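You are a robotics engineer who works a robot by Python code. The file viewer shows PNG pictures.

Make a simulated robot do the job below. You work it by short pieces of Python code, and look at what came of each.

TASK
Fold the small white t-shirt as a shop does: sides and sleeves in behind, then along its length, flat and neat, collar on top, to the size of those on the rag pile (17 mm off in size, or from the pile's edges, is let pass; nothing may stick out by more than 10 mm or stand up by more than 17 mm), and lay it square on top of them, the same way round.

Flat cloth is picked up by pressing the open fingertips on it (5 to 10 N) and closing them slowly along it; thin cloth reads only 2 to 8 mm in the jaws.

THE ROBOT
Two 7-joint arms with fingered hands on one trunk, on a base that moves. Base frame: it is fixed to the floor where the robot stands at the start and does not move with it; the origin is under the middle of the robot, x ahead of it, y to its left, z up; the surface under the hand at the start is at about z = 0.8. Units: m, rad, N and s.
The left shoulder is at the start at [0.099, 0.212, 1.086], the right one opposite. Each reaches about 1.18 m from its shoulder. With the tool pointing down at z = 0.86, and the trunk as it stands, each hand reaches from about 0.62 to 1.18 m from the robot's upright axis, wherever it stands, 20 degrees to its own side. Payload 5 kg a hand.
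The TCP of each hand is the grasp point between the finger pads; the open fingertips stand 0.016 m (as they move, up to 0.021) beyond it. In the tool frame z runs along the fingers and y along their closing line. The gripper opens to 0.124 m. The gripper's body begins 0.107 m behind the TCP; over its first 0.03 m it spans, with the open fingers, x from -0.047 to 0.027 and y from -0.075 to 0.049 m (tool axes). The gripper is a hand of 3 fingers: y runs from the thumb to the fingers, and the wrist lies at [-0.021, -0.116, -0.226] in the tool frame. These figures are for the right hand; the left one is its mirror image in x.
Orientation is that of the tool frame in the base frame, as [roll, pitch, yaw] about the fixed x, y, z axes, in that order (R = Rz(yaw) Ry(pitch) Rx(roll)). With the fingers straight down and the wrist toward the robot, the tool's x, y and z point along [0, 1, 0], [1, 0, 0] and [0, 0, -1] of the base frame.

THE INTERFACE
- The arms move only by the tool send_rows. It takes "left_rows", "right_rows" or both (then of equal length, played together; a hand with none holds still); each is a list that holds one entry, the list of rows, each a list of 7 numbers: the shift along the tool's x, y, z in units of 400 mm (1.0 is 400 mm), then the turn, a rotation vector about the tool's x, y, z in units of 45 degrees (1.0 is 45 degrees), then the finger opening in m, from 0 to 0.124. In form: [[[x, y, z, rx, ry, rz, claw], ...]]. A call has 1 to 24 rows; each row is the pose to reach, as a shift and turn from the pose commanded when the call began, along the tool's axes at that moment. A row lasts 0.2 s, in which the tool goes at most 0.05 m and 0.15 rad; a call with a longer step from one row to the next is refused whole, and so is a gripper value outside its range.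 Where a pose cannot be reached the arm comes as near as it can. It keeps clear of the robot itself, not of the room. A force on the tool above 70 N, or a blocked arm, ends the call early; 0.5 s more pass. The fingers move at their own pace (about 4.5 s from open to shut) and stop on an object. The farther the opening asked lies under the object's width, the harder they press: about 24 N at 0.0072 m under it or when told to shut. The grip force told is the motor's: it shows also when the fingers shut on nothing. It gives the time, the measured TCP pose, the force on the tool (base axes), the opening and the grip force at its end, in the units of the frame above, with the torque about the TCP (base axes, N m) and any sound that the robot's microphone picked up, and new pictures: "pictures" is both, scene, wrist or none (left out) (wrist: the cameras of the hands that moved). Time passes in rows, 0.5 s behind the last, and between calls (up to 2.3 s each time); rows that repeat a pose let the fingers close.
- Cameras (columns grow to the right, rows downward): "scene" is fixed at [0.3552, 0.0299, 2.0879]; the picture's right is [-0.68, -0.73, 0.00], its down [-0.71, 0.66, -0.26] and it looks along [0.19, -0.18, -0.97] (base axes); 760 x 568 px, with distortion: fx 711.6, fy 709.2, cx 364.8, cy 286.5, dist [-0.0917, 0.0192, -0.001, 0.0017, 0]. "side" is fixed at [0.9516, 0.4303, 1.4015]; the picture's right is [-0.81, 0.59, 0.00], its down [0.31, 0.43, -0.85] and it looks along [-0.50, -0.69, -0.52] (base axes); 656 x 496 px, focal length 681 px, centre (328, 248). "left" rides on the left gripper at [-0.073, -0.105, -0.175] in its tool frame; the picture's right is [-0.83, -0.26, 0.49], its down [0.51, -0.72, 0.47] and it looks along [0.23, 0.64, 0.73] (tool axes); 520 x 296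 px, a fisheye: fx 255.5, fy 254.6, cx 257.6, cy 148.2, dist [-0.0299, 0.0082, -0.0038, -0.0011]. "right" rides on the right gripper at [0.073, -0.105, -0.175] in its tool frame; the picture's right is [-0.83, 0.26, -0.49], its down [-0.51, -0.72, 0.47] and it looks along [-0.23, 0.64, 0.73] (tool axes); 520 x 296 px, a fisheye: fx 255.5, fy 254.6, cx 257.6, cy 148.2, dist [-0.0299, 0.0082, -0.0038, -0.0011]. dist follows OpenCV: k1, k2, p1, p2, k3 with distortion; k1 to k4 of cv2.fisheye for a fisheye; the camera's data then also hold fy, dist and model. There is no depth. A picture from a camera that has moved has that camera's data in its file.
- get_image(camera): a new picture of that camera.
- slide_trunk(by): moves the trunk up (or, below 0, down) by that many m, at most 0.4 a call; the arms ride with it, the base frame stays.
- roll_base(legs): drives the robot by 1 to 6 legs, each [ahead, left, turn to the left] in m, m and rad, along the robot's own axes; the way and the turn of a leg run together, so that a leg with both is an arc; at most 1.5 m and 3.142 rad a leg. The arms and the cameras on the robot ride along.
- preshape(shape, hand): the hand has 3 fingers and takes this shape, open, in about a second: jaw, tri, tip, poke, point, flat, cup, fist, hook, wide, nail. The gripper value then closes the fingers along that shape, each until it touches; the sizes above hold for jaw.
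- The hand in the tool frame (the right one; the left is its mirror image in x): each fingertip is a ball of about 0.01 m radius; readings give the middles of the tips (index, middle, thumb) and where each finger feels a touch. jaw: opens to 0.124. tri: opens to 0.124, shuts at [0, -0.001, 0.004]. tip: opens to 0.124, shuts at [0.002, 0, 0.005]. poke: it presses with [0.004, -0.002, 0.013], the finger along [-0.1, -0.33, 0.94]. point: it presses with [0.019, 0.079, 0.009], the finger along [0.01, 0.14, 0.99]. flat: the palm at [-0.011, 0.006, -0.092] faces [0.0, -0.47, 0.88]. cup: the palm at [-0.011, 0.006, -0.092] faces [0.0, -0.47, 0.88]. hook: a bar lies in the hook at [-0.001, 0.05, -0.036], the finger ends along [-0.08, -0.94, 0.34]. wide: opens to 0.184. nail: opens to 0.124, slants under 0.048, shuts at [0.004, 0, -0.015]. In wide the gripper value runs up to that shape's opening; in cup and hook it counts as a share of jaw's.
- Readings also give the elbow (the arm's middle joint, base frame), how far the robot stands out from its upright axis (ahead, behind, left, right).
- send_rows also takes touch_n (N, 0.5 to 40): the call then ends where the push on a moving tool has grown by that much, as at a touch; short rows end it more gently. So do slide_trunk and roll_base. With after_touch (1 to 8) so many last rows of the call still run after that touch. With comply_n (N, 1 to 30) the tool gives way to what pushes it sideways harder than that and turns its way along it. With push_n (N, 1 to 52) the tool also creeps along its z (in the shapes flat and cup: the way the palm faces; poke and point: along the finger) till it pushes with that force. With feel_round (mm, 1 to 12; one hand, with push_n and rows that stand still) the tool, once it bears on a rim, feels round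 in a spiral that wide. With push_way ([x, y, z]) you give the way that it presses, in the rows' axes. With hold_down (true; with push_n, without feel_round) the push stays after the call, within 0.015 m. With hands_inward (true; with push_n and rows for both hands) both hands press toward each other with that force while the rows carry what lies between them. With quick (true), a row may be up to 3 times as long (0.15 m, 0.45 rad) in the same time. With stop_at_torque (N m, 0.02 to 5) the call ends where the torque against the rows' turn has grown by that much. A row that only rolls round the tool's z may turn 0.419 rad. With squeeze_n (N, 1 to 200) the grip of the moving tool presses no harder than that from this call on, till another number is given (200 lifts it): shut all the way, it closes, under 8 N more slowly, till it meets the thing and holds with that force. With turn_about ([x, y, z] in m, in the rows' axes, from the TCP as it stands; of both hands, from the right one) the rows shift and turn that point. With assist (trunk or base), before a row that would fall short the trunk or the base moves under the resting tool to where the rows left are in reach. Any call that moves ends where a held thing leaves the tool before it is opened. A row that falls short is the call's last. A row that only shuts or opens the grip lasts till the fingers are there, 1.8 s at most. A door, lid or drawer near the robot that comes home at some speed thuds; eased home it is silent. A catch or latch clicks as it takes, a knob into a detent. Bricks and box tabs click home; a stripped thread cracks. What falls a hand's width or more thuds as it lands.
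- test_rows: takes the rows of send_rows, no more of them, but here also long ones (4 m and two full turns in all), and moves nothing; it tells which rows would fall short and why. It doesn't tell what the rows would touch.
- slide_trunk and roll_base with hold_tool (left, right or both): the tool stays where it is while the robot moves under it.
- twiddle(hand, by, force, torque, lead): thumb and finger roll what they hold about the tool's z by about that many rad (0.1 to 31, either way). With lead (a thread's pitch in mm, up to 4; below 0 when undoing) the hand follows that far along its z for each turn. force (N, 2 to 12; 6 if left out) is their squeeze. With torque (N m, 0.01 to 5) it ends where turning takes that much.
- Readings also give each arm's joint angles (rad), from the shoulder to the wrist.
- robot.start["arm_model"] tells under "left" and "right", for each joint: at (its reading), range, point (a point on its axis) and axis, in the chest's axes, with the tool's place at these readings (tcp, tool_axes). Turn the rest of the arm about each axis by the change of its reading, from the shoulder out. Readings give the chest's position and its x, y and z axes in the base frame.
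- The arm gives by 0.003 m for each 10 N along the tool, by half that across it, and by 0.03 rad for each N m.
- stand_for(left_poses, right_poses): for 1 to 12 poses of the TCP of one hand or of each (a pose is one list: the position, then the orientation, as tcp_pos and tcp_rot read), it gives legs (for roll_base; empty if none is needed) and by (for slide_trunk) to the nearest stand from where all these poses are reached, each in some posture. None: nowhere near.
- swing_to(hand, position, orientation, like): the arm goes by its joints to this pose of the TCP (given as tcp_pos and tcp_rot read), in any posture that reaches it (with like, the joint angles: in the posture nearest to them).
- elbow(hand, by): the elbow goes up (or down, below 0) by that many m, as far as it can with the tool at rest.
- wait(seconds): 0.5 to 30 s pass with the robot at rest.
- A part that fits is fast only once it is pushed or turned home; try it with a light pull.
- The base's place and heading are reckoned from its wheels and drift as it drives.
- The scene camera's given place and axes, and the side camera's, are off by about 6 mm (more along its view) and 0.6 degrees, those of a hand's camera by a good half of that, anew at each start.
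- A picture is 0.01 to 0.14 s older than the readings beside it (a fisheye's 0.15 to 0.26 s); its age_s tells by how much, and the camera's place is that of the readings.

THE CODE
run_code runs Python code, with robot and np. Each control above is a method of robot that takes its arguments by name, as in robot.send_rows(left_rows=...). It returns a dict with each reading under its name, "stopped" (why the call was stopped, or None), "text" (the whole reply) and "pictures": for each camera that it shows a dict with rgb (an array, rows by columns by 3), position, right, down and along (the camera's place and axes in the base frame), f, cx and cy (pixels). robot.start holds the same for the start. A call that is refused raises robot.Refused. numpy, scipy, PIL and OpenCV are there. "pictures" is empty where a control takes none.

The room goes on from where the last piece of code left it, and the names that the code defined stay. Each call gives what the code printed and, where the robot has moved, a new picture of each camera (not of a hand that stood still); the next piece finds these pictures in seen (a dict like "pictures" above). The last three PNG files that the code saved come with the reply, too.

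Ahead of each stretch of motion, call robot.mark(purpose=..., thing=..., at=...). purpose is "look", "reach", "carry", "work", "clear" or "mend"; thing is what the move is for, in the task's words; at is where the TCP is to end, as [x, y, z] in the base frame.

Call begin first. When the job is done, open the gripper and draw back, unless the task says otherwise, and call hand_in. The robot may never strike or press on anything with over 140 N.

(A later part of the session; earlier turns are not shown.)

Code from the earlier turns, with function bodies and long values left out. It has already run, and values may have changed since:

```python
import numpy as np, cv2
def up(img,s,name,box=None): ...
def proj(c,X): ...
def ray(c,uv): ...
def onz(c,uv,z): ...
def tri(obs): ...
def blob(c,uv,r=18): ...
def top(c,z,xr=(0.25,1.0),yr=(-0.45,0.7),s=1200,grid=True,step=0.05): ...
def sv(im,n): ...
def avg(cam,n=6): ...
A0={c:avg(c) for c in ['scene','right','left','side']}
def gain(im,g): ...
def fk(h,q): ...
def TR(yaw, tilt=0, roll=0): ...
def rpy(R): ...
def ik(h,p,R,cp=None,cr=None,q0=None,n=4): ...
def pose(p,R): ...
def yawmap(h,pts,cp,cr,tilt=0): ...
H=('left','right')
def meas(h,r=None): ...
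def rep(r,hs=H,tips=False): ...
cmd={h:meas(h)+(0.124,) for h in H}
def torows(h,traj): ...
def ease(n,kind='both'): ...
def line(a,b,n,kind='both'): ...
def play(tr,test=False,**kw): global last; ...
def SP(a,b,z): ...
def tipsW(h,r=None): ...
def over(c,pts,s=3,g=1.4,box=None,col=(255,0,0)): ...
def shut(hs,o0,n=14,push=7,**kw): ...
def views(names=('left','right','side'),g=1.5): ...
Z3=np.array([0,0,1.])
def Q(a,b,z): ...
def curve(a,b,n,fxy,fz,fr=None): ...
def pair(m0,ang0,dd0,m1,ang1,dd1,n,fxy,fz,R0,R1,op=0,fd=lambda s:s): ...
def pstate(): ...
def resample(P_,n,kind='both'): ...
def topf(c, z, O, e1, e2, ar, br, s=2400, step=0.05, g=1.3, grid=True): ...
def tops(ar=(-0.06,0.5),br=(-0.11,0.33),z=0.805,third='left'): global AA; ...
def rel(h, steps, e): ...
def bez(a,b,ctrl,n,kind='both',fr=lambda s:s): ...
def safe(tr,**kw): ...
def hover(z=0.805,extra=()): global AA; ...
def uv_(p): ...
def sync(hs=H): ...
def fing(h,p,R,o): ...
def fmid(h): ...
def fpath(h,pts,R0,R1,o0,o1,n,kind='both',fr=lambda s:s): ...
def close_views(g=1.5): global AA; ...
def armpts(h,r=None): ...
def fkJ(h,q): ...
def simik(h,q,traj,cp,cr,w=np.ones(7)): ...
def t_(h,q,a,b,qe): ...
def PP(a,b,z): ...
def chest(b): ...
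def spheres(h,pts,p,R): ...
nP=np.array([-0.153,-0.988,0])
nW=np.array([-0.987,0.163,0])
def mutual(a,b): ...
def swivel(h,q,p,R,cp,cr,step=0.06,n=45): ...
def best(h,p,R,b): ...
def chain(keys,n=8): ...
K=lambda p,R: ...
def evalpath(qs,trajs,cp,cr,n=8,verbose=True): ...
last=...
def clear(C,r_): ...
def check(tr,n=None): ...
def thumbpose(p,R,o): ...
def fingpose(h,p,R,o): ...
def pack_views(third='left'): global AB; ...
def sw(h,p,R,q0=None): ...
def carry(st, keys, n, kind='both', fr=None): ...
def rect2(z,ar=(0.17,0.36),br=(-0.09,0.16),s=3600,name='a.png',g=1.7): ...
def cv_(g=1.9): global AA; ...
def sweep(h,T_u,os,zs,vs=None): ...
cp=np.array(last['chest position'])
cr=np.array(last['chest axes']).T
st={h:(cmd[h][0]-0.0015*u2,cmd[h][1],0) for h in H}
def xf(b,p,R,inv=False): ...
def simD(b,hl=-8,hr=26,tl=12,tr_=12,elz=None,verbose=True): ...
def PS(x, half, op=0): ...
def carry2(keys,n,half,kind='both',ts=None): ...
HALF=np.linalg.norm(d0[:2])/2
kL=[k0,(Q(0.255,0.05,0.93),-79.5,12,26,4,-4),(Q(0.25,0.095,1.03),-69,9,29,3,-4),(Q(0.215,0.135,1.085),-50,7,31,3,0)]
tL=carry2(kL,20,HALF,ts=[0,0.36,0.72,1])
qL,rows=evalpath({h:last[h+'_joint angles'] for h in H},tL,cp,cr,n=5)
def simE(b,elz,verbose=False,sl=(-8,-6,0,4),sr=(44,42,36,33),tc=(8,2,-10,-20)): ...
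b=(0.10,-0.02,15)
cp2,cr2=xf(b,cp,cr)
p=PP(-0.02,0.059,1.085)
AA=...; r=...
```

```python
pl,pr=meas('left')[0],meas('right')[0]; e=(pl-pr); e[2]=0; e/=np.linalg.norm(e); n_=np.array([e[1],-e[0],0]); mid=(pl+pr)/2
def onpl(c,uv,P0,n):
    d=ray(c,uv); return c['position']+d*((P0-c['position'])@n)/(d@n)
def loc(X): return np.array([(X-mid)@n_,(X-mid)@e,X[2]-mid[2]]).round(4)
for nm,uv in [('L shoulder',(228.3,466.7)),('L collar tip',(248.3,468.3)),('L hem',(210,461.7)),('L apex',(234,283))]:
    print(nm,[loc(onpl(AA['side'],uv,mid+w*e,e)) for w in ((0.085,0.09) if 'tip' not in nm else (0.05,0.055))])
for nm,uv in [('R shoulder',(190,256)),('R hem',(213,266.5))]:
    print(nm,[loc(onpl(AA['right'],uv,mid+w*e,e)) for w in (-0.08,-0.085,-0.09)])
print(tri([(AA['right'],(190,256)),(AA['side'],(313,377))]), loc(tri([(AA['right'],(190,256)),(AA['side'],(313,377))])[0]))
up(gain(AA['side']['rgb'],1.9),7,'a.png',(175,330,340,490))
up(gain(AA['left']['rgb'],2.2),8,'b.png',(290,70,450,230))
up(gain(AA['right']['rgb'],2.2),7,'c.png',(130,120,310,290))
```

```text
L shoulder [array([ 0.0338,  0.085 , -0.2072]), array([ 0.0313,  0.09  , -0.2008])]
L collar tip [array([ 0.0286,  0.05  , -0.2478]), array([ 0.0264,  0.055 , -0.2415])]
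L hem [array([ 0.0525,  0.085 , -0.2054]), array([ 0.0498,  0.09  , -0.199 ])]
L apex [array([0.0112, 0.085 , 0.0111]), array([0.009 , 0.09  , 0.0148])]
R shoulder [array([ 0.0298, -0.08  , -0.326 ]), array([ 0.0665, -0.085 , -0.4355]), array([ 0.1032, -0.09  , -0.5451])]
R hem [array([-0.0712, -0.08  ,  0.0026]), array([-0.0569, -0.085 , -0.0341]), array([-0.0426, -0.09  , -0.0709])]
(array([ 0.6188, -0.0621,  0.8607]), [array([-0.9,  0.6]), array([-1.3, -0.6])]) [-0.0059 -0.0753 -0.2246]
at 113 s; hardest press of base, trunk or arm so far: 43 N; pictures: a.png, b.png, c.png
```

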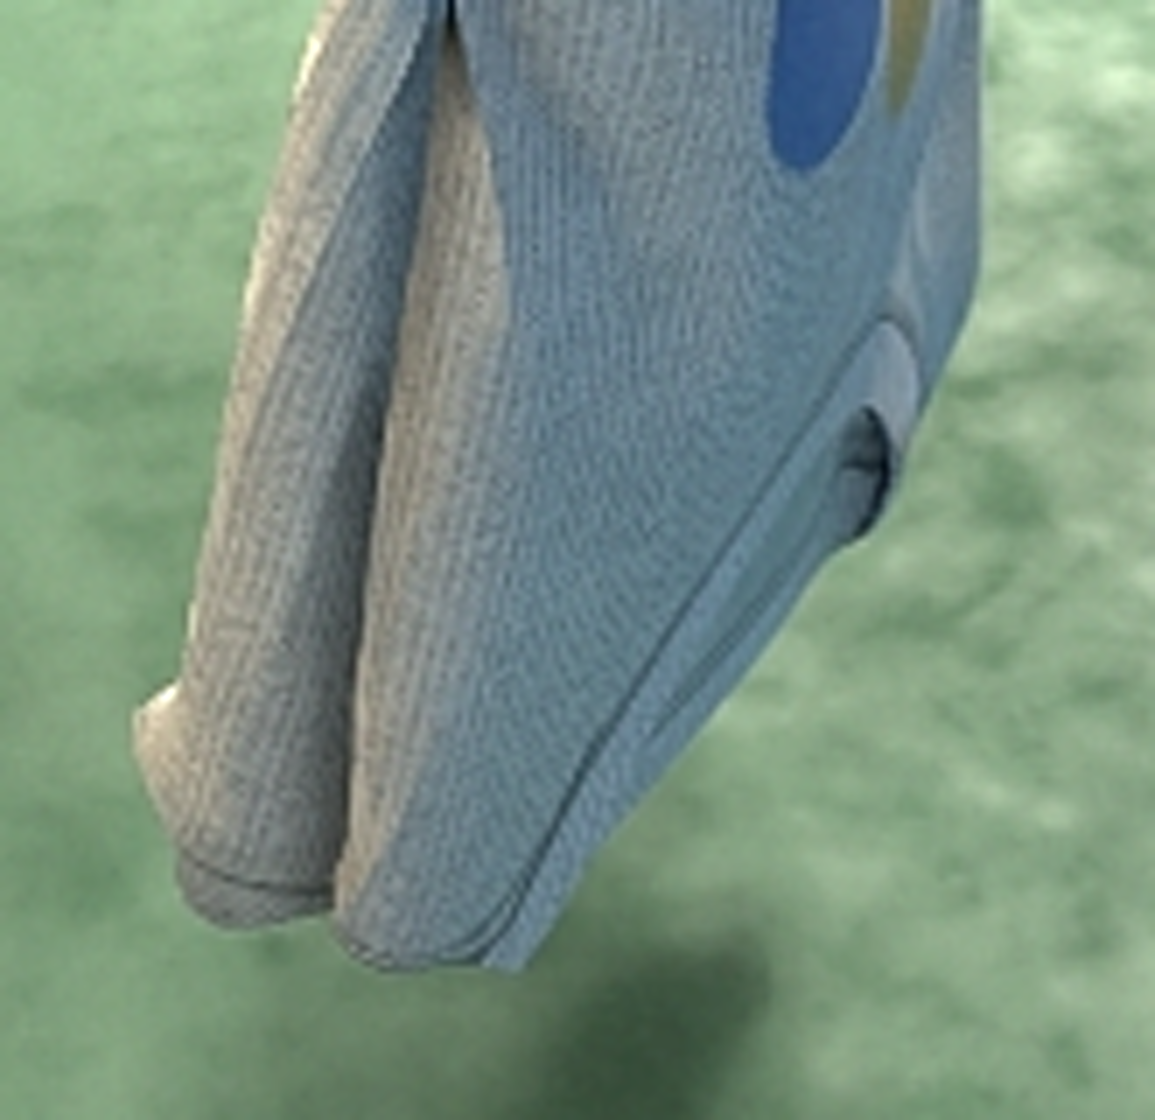

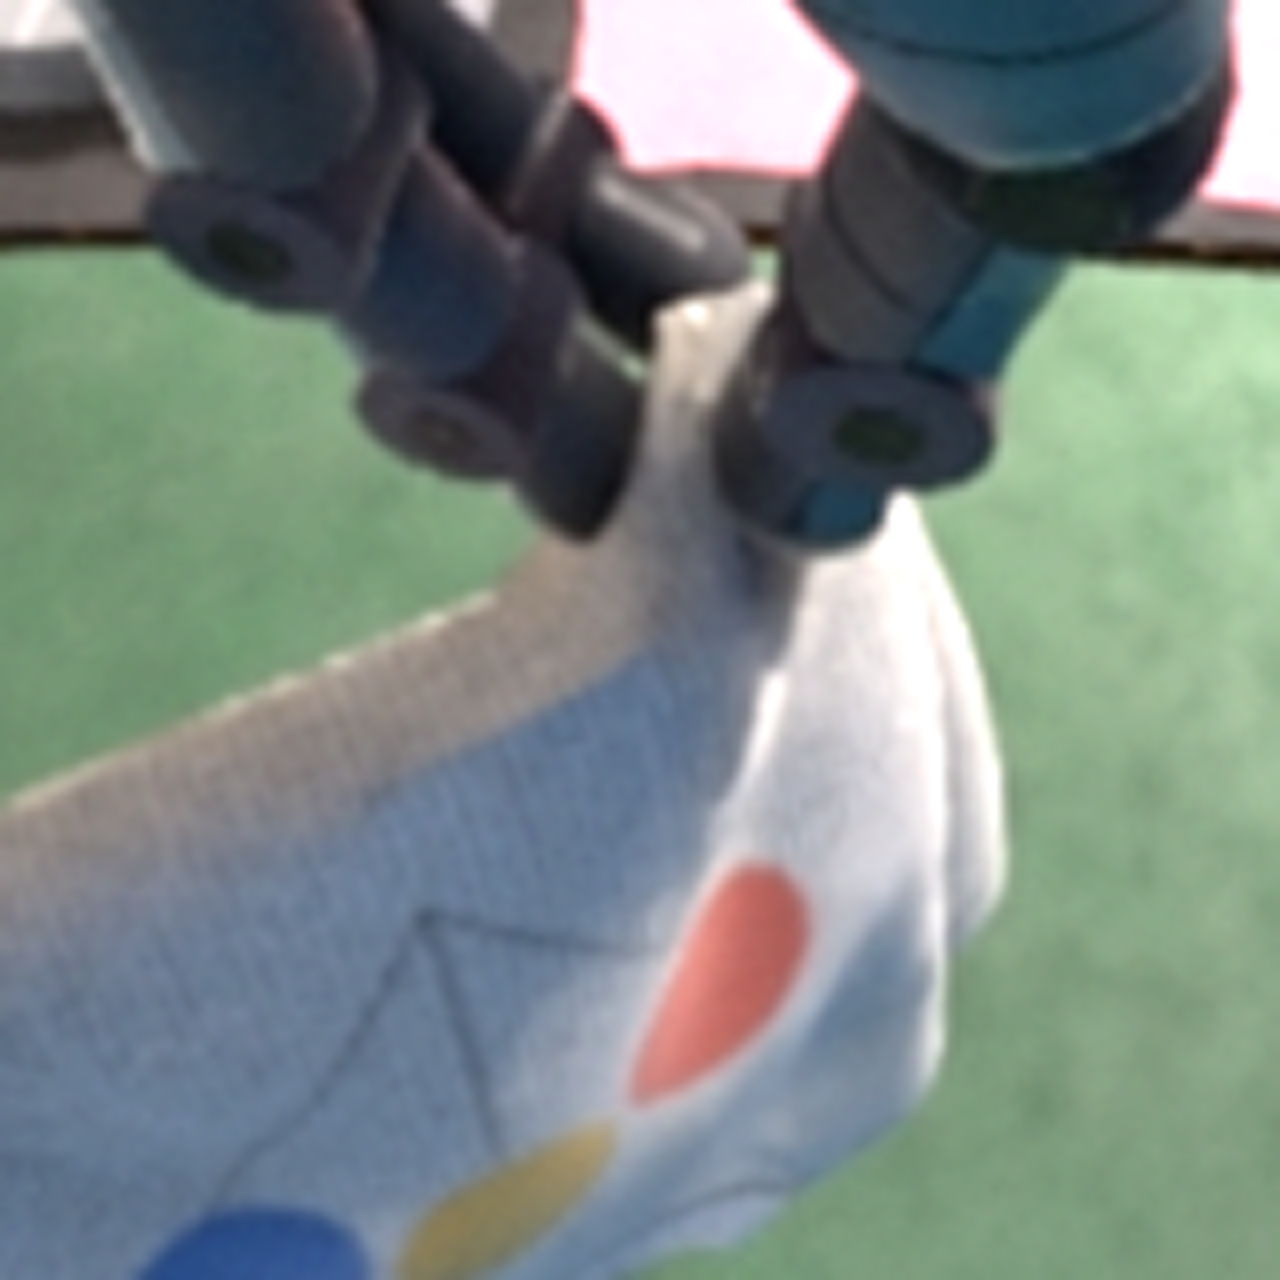

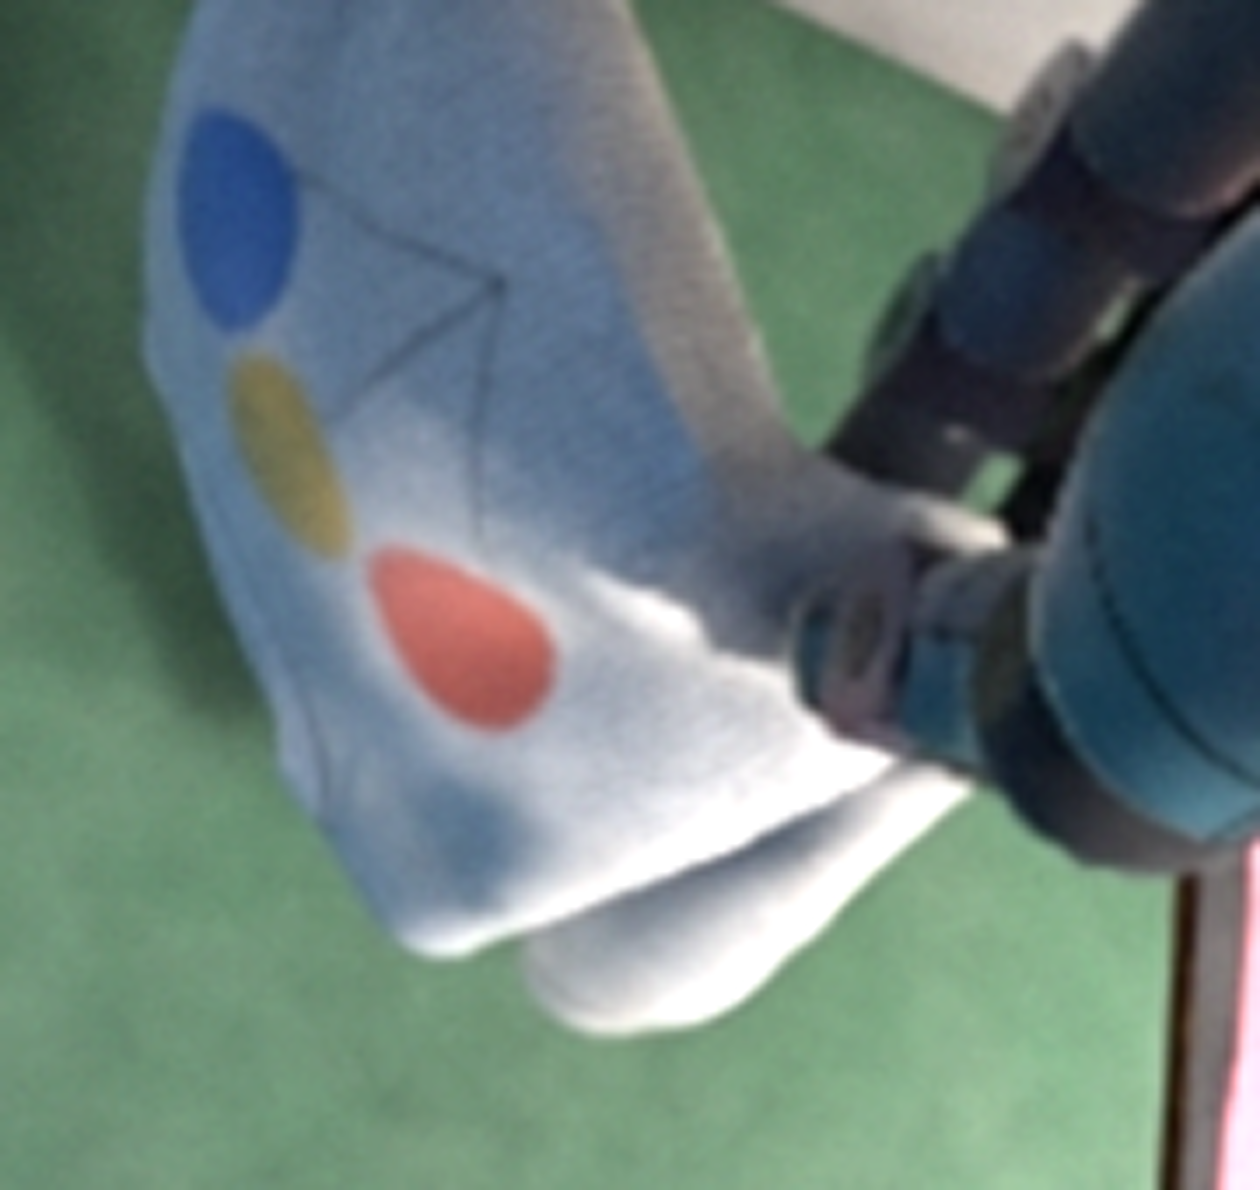

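```python
def Rr(x,y): return (130+x/7-0.43,120+y/7-0.43)
def L3(x,y): return (x/3-0.33,y/3-0.33)
def L8(x,y): return (290+x/8-0.44,70+y/8-0.44)
def S3(x,y): return (100+x/3-0.33,100+y/3-0.33)
def S7(x,y): return (175+x/7-0.43,330+y/7-0.43)
P={'blue':[('right',Rr(238,218)),('left',L3(958,692)),('side',S3(577,697))],
   'yellow':[('right',Rr(288,455)),('left',L3(1058,664)),('side',S3(618,680))],
   'red':[('right',Rr(462,640)),('left',L8(722,975))],
   'knot':[('right',Rr(500,285)),('left',L8(428,916)),('side',S3(612,478))],
   'Rshoulder':[('right',Rr(430,955)),('left',L8(930,1085)),('side',S7(975,300))],
   'Rcollar':[('right',Rr(285,765)),('left',L8(715,1248)),('side',S7(860,535))],
   'Rhem':[('right',Rr(600,1030)),('left',L8(990,910))]}
for k,ob in P.items():
    X,res=tri([(AA[c],uv) for c,uv in ob]); print(k,loc(X),res)
    if len(ob)==3:
        X,res=tri([(AA[c],uv) for c,uv in ob if c!='left']); print('    r+s',loc(X))
up(gain(AA['scene']['rgb'],1.8),8,'a.png',(170,220,330,360))
c=A0['scene']; up(gain(c['rgb'],1.2),3,'b.png',(60,150,460,520))
```

```text
blue [-0.0215  0.0391 -0.0675] [array([-3.8,  1.9]), array([-2.7, -4.7]), array([1.1, 0.1])]
    r+s [-0.0188  0.0389 -0.0668]
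yellow [-0.0264  0.0067 -0.0858] [array([-3.1,  1.5]), array([-3.1, -5.1]), array([2.6, 0.8])]
    r+s [-0.0232  0.0064 -0.0852]
red [-0.028  -0.0332 -0.0669] [array([-4. ,  1.1]), array([-1.2, -4.1])]
knot [-0.021  -0.0043 -0.0166] [array([-4.4,  3. ]), array([-3.8, -4.9]), array([ 0.8, -0.3])]
    r+s [-0.0186 -0.004  -0.0156]
Rshoulder [-0.0115 -0.0747 -0.2174] [array([-3.5,  1.5]), array([-2.8, -4.7]), array([2.4, 0.4])]
    r+s [-0.0068 -0.0759 -0.2178]
Rcollar [-0.0093 -0.0222 -0.2219] [array([-1.9,  0.9]), array([-2.9, -4.4]), array([4.6, 1.4])]
    r+s [-0.0049 -0.0226 -0.2218]
Rhem [ 0.0028 -0.106  -0.2022] [array([-5.7,  0.8]), array([-1. , -5.6])]
at 113 s; hardest press of base, trunk or arm so far: 43 N; pictures: a.png, b.png
```

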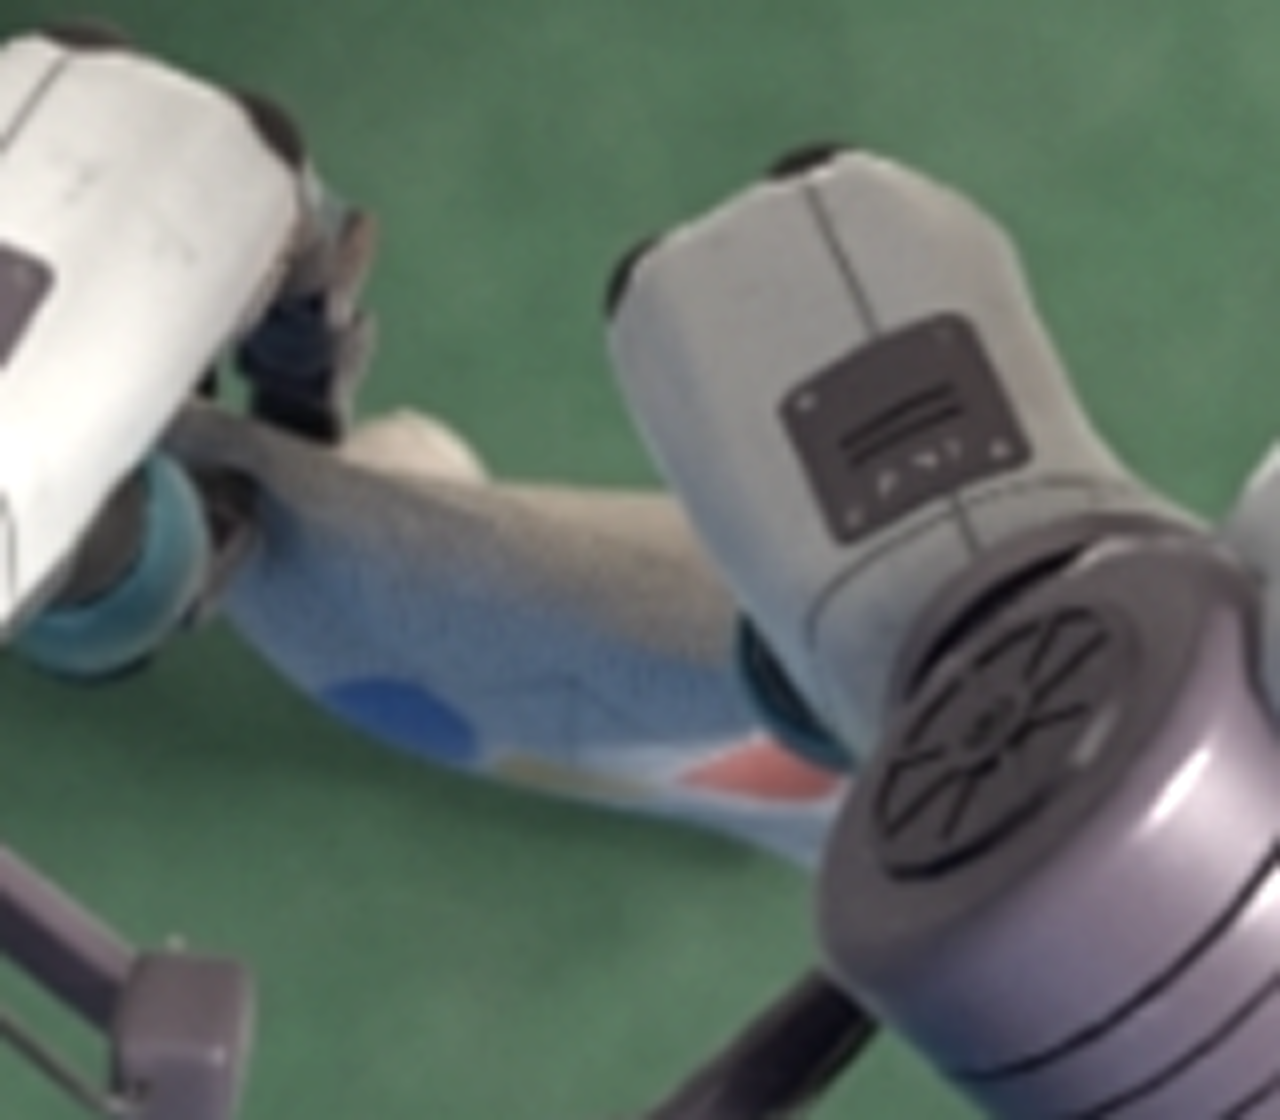

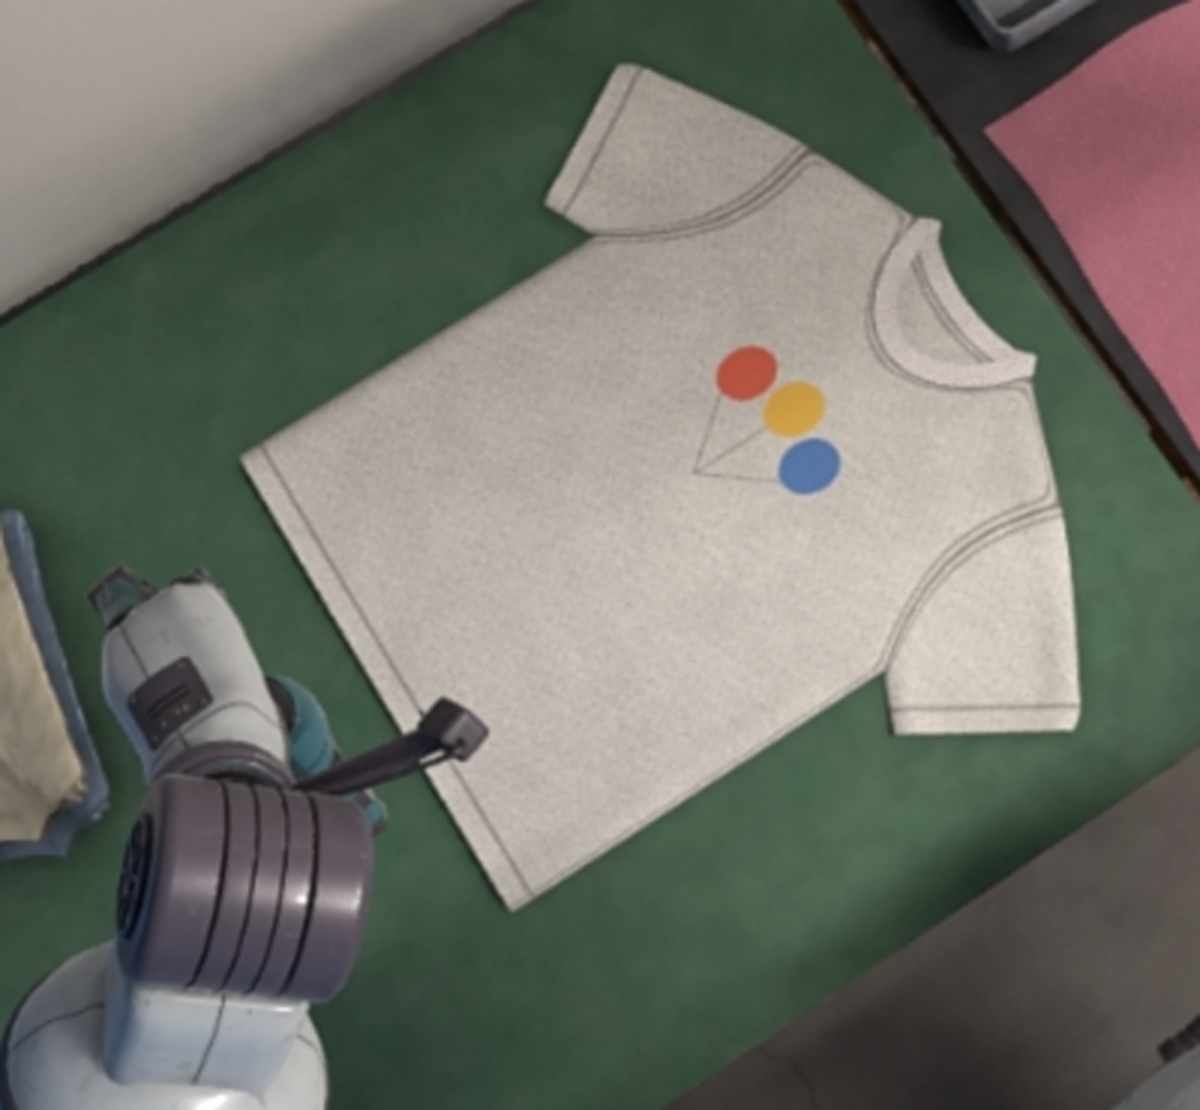

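```python
def C8(x,y): return (170+x/8-0.44,220+y/8-0.44)
P={'bump':[('scene',C8(402,412)),('side',S7(137,712))],
   'knot':[('scene',C8(572,680)),('side',S3(612,478))],
   'knot2':[('scene',C8(572,680)),('left',L8(428,916))],
   'blue':[('scene',C8(400,718)),('side',S3(577,697))],
   'Lcorner-sh':[('right',Rr(146,345)),('side',S7(380,965))],
   'Lcorner-tip':[('right',Rr(146,345)),('side',S7(520,970))],
   'Lcorner-sh L':[('left',L3(965,750)),('side',S7(380,965))],
   'Lcorner-tip L':[('left',L3(965,750)),('side',S7(520,970))],
   'Lcorner LR':[('left',L3(965,750)),('right',Rr(146,345))]}
for k,ob in P.items():
    X,res=tri([(AA[c],uv) for c,uv in ob]); print(k,loc(X),res)
for c in AA: print(c,loc(AA[c]['position']))
# overlay of a reference grid (vertical edge lines at e=+-0.0875, n=0 and 0.03)
pts=[mid+s*0.0875*e+n*n_+z*Z3 for s in (-1,1) for n in (0.0,0.03) for z in np.arange(0,-0.23,-0.02)]
sv(over(AA['right'],pts,s=6,g=2.2,box=(120,50,330,290)),'a.png')
sv(over(AA['left'],pts,s=6,g=2.2,box=(230,80,450,280)),'b.png')
sv(over(AA['side'],pts+list(tipsW('left')),s=5,g=1.8,box=(150,220,370,496)),'c.png')
```

```text
bump [ 0.0677  0.0753 -0.1787] [array([-0.1, -1.3]), array([2.4, 0.6])]
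knot [-0.0222 -0.0052 -0.0179] [array([-0. , -1.5]), array([2.4, 0.6])]
knot2 [-0.0234 -0.0046 -0.023 ] [array([0. , 0.1]), array([-0.1, -0. ])]
blue [-0.0225  0.0376 -0.0691] [array([-0. , -1.5]), array([2.6, 0.7])]
Lcorner-sh [ 0.028   0.0806 -0.2168] [array([ 4. , -2.4]), array([7.5, 3.7])]
Lcorner-tip [ 0.0165  0.0779 -0.2119] [array([-0.4,  0.2]), array([-0.7, -0.4])]
Lcorner-sh L [ 0.0216  0.0761 -0.2235] [array([-5.7, -7.9]), array([15.7,  6. ])]
Lcorner-tip L [ 0.0105  0.074  -0.2192] [array([-2.4, -3.6]), array([6.9, 2.8])]
Lcorner LR [-0.0113  0.0601 -0.1564] [array([-0.7, -4.6]), array([-4.3,  0.6])]
scene [-0.2463 -0.2173  1.0026]
right [-0.1355 -0.0575  0.1681]
left [-0.1234  0.0046  0.1688]
side [-0.1673  0.4967  0.3162]
at 113 s; hardest press of base, trunk or arm so far: 43 N; pictures: a.png, b.png, c.png
```

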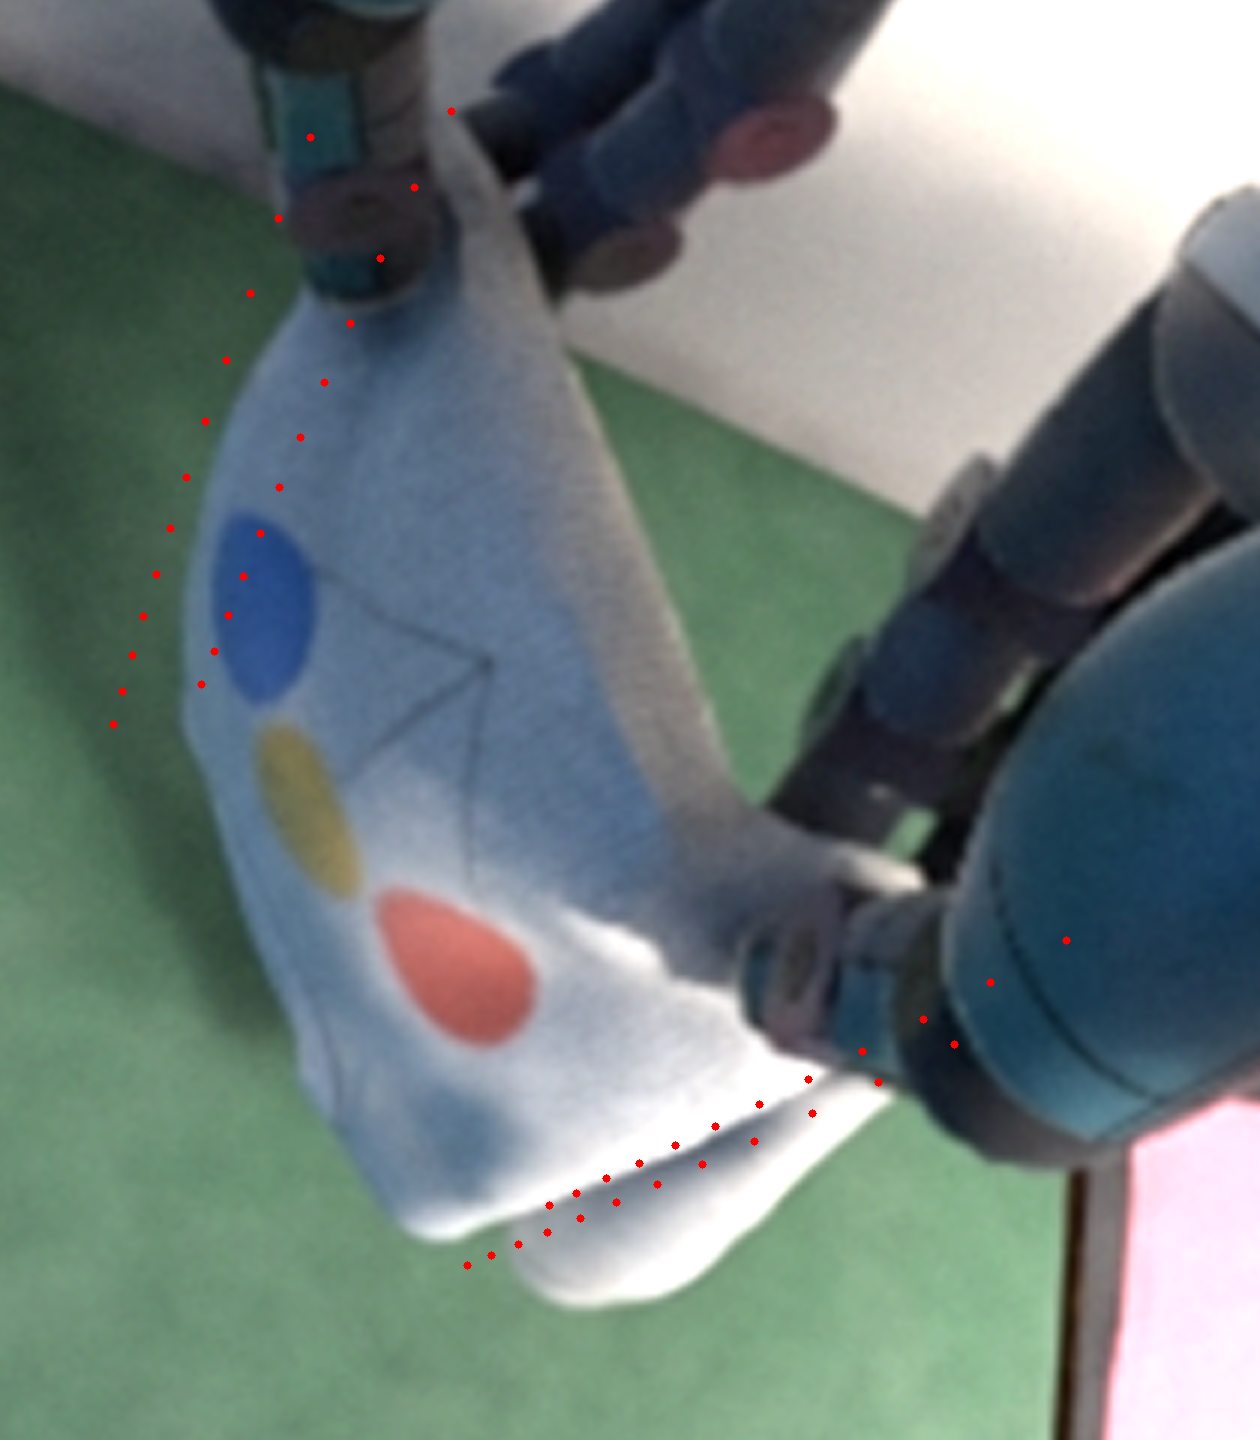

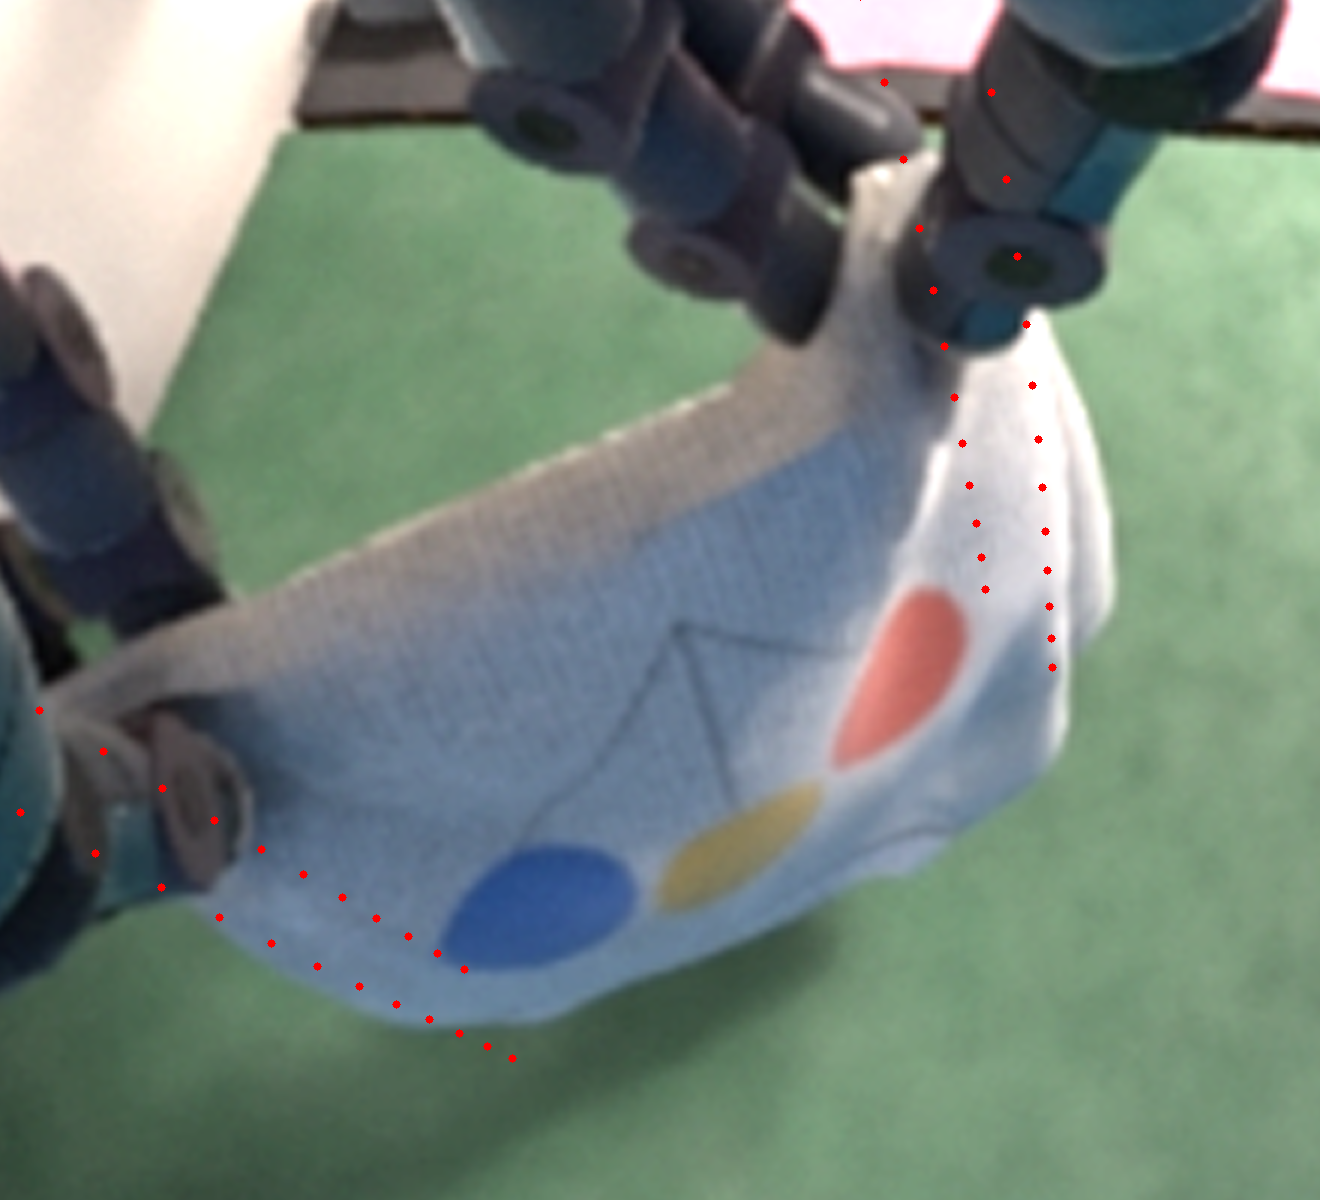

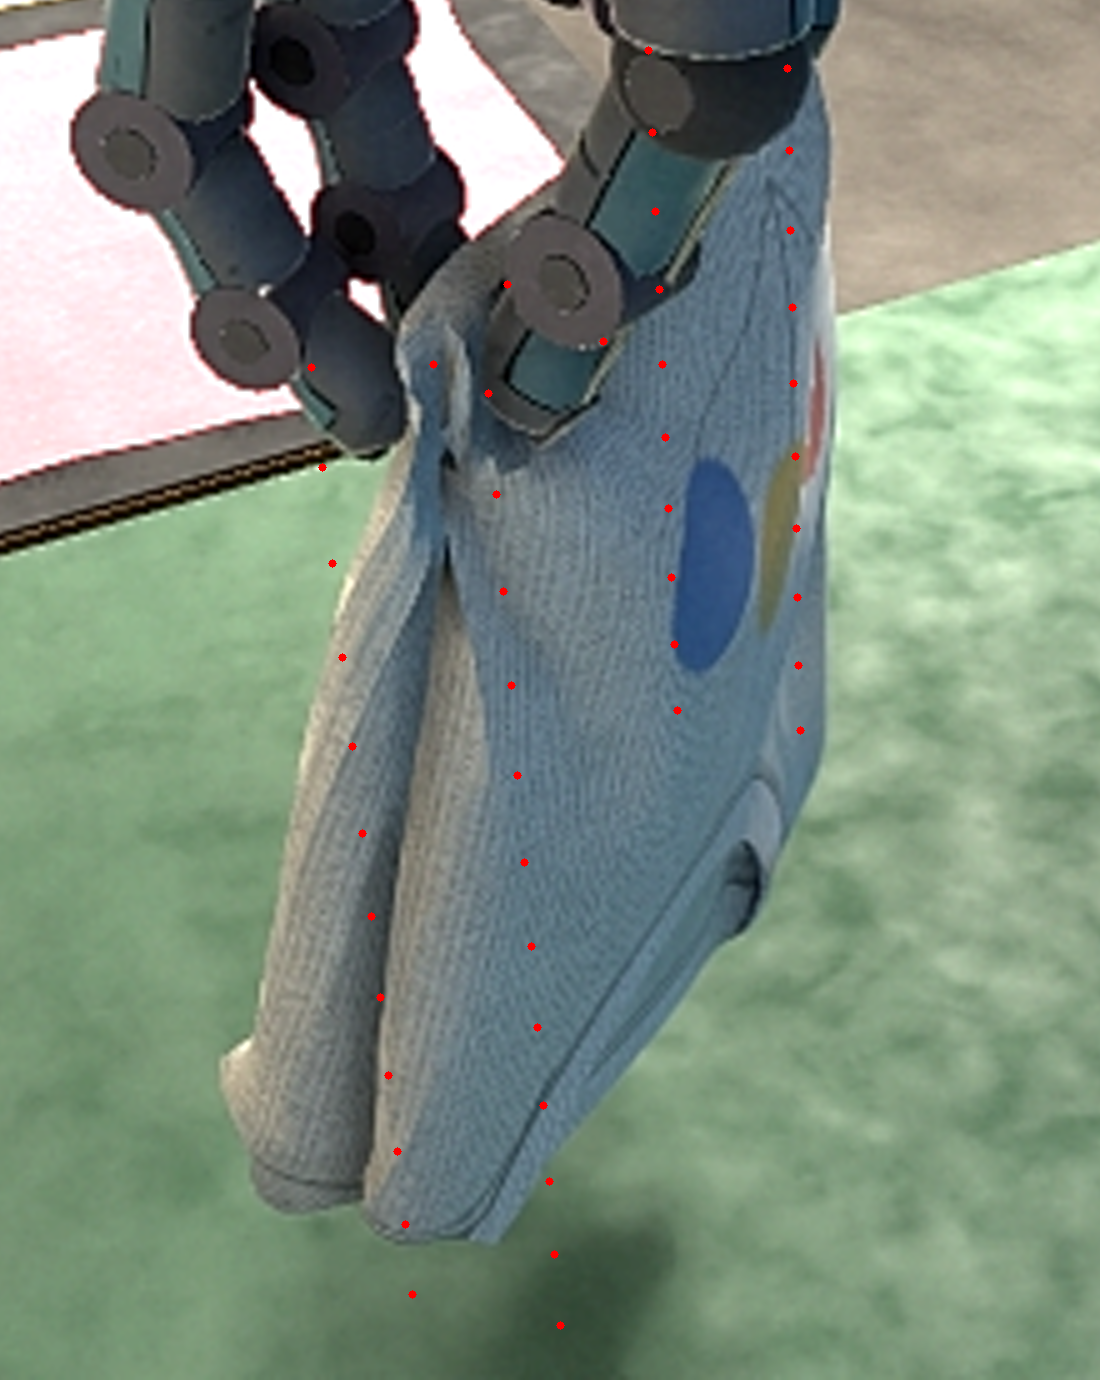

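```python
for z in (-0.179,-0.19):
    print('hem L',z,[loc(onz(AA['side'],S7(*uv),mid[2]+z))[:2] for uv in [(137,712),(140,770),(175,860),(200,915),(240,930),(330,910)]])
for z in (-0.19,-0.2):
    print('shoulder L',z,[loc(onz(AA['side'],S7(*uv),mid[2]+z))[:2] for uv in [(335,910),(380,965),(440,965),(490,962)]])
    print('hem R',z,[loc(onz(AA['right'],Rr(*uv),mid[2]+z))[:2] for uv in [(525,945),(540,1000),(600,1033),(690,1020),(740,1000)]])
print('hem scene',[loc(onz(AA['scene'],C8(*uv),mid[2]-0.179))[:2] for uv in [(345,440),(400,410),(450,430),(490,478)]])
c=A0['scene']; f=lambda x,y: onz(c,(60+x/3-.33,150+y/3-.33),0.804)
hc=(f(242,457)+f(513,910))/2; cc=(f(935,222)+f(1035,358))/2; ax=(cc-hc)/np.linalg.norm(cc-hc); lt=np.array([ax[1],-ax[0],0])
for k,uv in dict(knot=(696,472),yellow=(795,408),red=(746,373),blue=(810,465),tipR=(935,222),tipL=(1035,358),hemR=(242,457),hemL=(513,910)).items():
    X=f(*uv)-cc; print(k,round(X@ax,4),round(X@lt,4))
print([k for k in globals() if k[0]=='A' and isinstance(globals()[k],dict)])
```

```text
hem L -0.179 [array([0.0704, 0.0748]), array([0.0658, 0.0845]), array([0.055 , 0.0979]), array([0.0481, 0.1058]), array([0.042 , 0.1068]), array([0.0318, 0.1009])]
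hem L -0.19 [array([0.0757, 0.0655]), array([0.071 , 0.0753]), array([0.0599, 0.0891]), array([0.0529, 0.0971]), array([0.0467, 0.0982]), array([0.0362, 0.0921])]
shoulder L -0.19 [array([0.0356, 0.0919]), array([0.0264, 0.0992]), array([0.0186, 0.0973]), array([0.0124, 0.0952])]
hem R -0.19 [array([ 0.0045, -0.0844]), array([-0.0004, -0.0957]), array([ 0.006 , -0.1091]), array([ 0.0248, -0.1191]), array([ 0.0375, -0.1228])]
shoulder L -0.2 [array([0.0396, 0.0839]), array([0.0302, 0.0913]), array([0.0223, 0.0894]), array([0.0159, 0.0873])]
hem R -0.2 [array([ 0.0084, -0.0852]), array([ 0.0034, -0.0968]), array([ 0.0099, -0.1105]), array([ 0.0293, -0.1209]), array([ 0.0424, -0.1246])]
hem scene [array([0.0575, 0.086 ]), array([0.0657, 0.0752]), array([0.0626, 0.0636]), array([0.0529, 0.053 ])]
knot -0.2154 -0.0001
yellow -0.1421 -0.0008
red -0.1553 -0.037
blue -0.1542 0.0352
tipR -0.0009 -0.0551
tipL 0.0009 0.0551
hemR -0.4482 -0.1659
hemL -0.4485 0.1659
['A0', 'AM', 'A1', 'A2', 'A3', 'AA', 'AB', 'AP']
at 113 s; hardest press of base, trunk or arm so far: 43 N; pictures: none, as the robot has not moved
```

```python
cp=np.array(last['chest position']); cr=np.array(last['chest axes']).T
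KC=kL[-1]
for m,hd in [((0.66,0.0,1.07),15),((0.66,-0.04,1.07),25),((0.62,-0.06,1.07),25)]:
    kk=(np.array(m),hd,14,24,3,0)
    t=carry2([KC,kk],14,HALF); print(m,hd); check(t,7)
print(play(t,test=True))
```

```text
(0.66, 0.0, 1.07) 15
   Lpanel Lwall Ltab Rwall Rtab mutual mgL mgR errL errR
0 [ 0.064  0.269  0.21   0.325  0.37   0.015  0.445  0.285 -0.002 -0.002] [0.41 0.48 1.09] [ 0.41 -0.53  1.38]
1 [ 0.064  0.316  0.195  0.304  0.362  0.014  0.138  0.323 -0.001 -0.002] [0.42 0.46 1.08] [ 0.39 -0.55  1.37]
(0.66, -0.04, 1.07) 25
   Lpanel Lwall Ltab Rwall Rtab mutual mgL mgR errL errR
0 [ 0.075  0.269  0.206  0.317  0.37   0.015  0.428  0.28  -0.001 -0.002] [0.42 0.46 1.09] [ 0.39 -0.55  1.37]
1 [ 0.086  0.318  0.191  0.29   0.362  0.014  0.026  0.341 -0.    -0.001] [0.46 0.42 1.12] [ 0.37 -0.57  1.36]
(0.62, -0.06, 1.07) 25
   Lpanel Lwall Ltab Rwall Rtab mutual mgL mgR errL errR
0 [ 0.076  0.271  0.203  0.335  0.37   0.015  0.383  0.25  -0.002 -0.002] [0.42 0.46 1.09] [ 0.37 -0.57  1.37]
1 [ 0.091  0.339  0.189  0.326  0.362  0.014  0.011  0.279 -0.002 -0.001] [0.48 0.42 1.16] [ 0.34 -0.59  1.36]
every row is in reach
left fingertips at the last pose, as now bent (base frame): [[0.606, -0.009, 1.067], [0.601, 0.016, 1.066], [0.581, -0.003, 1.068]]
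right fingertips at the last pose, as now bent (base frame): [[0.648, -0.102, 1.066], [0.664, -0.12, 1.066], [0.637, -0.123, 1.066]]
at 113 s; hardest press of base, trunk or arm so far: 43 N; pictures: scene, side
```

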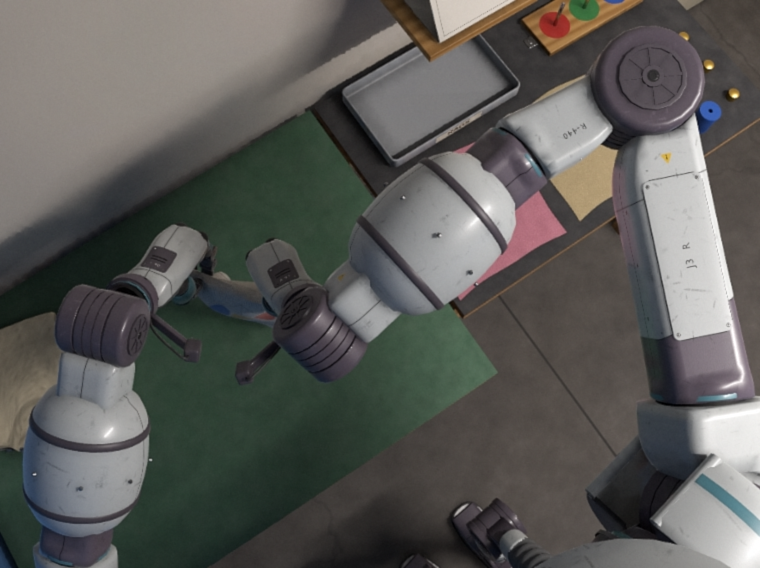

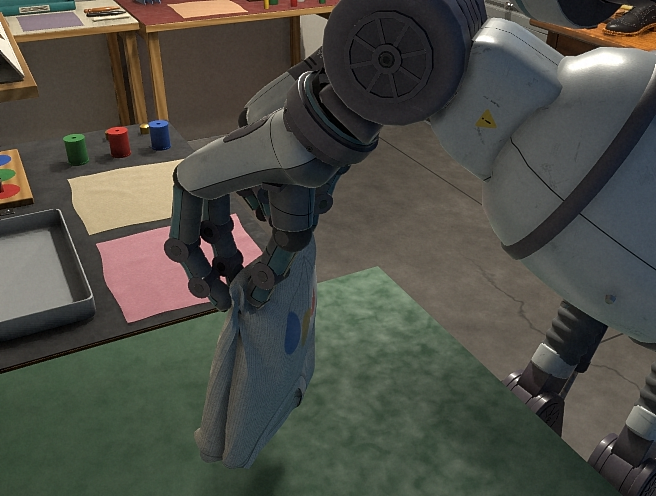

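```python
kk=(np.array((0.66,-0.025,1.085)),10,14,24,3,0)
t=carry2([KC,kk],13,HALF); check(t,13)
robot.mark(purpose='look',thing='small white t-shirt',at=[float(x) for x in t['right'][-1][0]])
r=safe(t); rep(r); KC=kk; print(r['left_elbow'],r['right_elbow'])
AH=dict(AA)
AA={c:avg(c,6) for c in ['scene','right','left','side']}
up(gain(AA['left']['rgb'],1.7),3,'a.png'); up(gain(AA['right']['rgb'],1.7),3,'b.png'); up(gain(AA['side']['rgb'],1.4),4,'c.png',(140,180,440,496))
```

```text
Lpanel Lwall Ltab Rwall Rtab mutual mgL mgR errL errR
0 [ 0.072  0.269  0.203  0.305  0.377  0.014  0.169  0.28  -0.002 -0.002] [0.43 0.44 1.09] [ 0.37 -0.56  1.37]
t 116.5 stopped None
  left [0.6489 0.0384 1.0858] yaw -4.1 z [ 0.058  0.001 -0.998] F [0.5, 0.1, -0.2] op 0.0051 gf 23.7 
  right [ 0.6711 -0.0869  1.0854] yaw 33.8 z [ 0.049  0.03  -0.998] F [-0.4, 0.8, -0.3] op 0.0035 gf 24.1 
   {"left joints allow a turn about the tool's z of": [4.189, -1.571], "right joints allow a turn about the tool's z of": [1.047, -3.491], 'hardest press of base, trunk or arm so far': '43 N'}
[0.4318, 0.4461, 1.091] [0.3739, -0.564, 1.371]
at 117 s; hardest press of base, trunk or arm so far: 43 N; pictures: scene, right, left, side, a.png, b.png, c.png
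```

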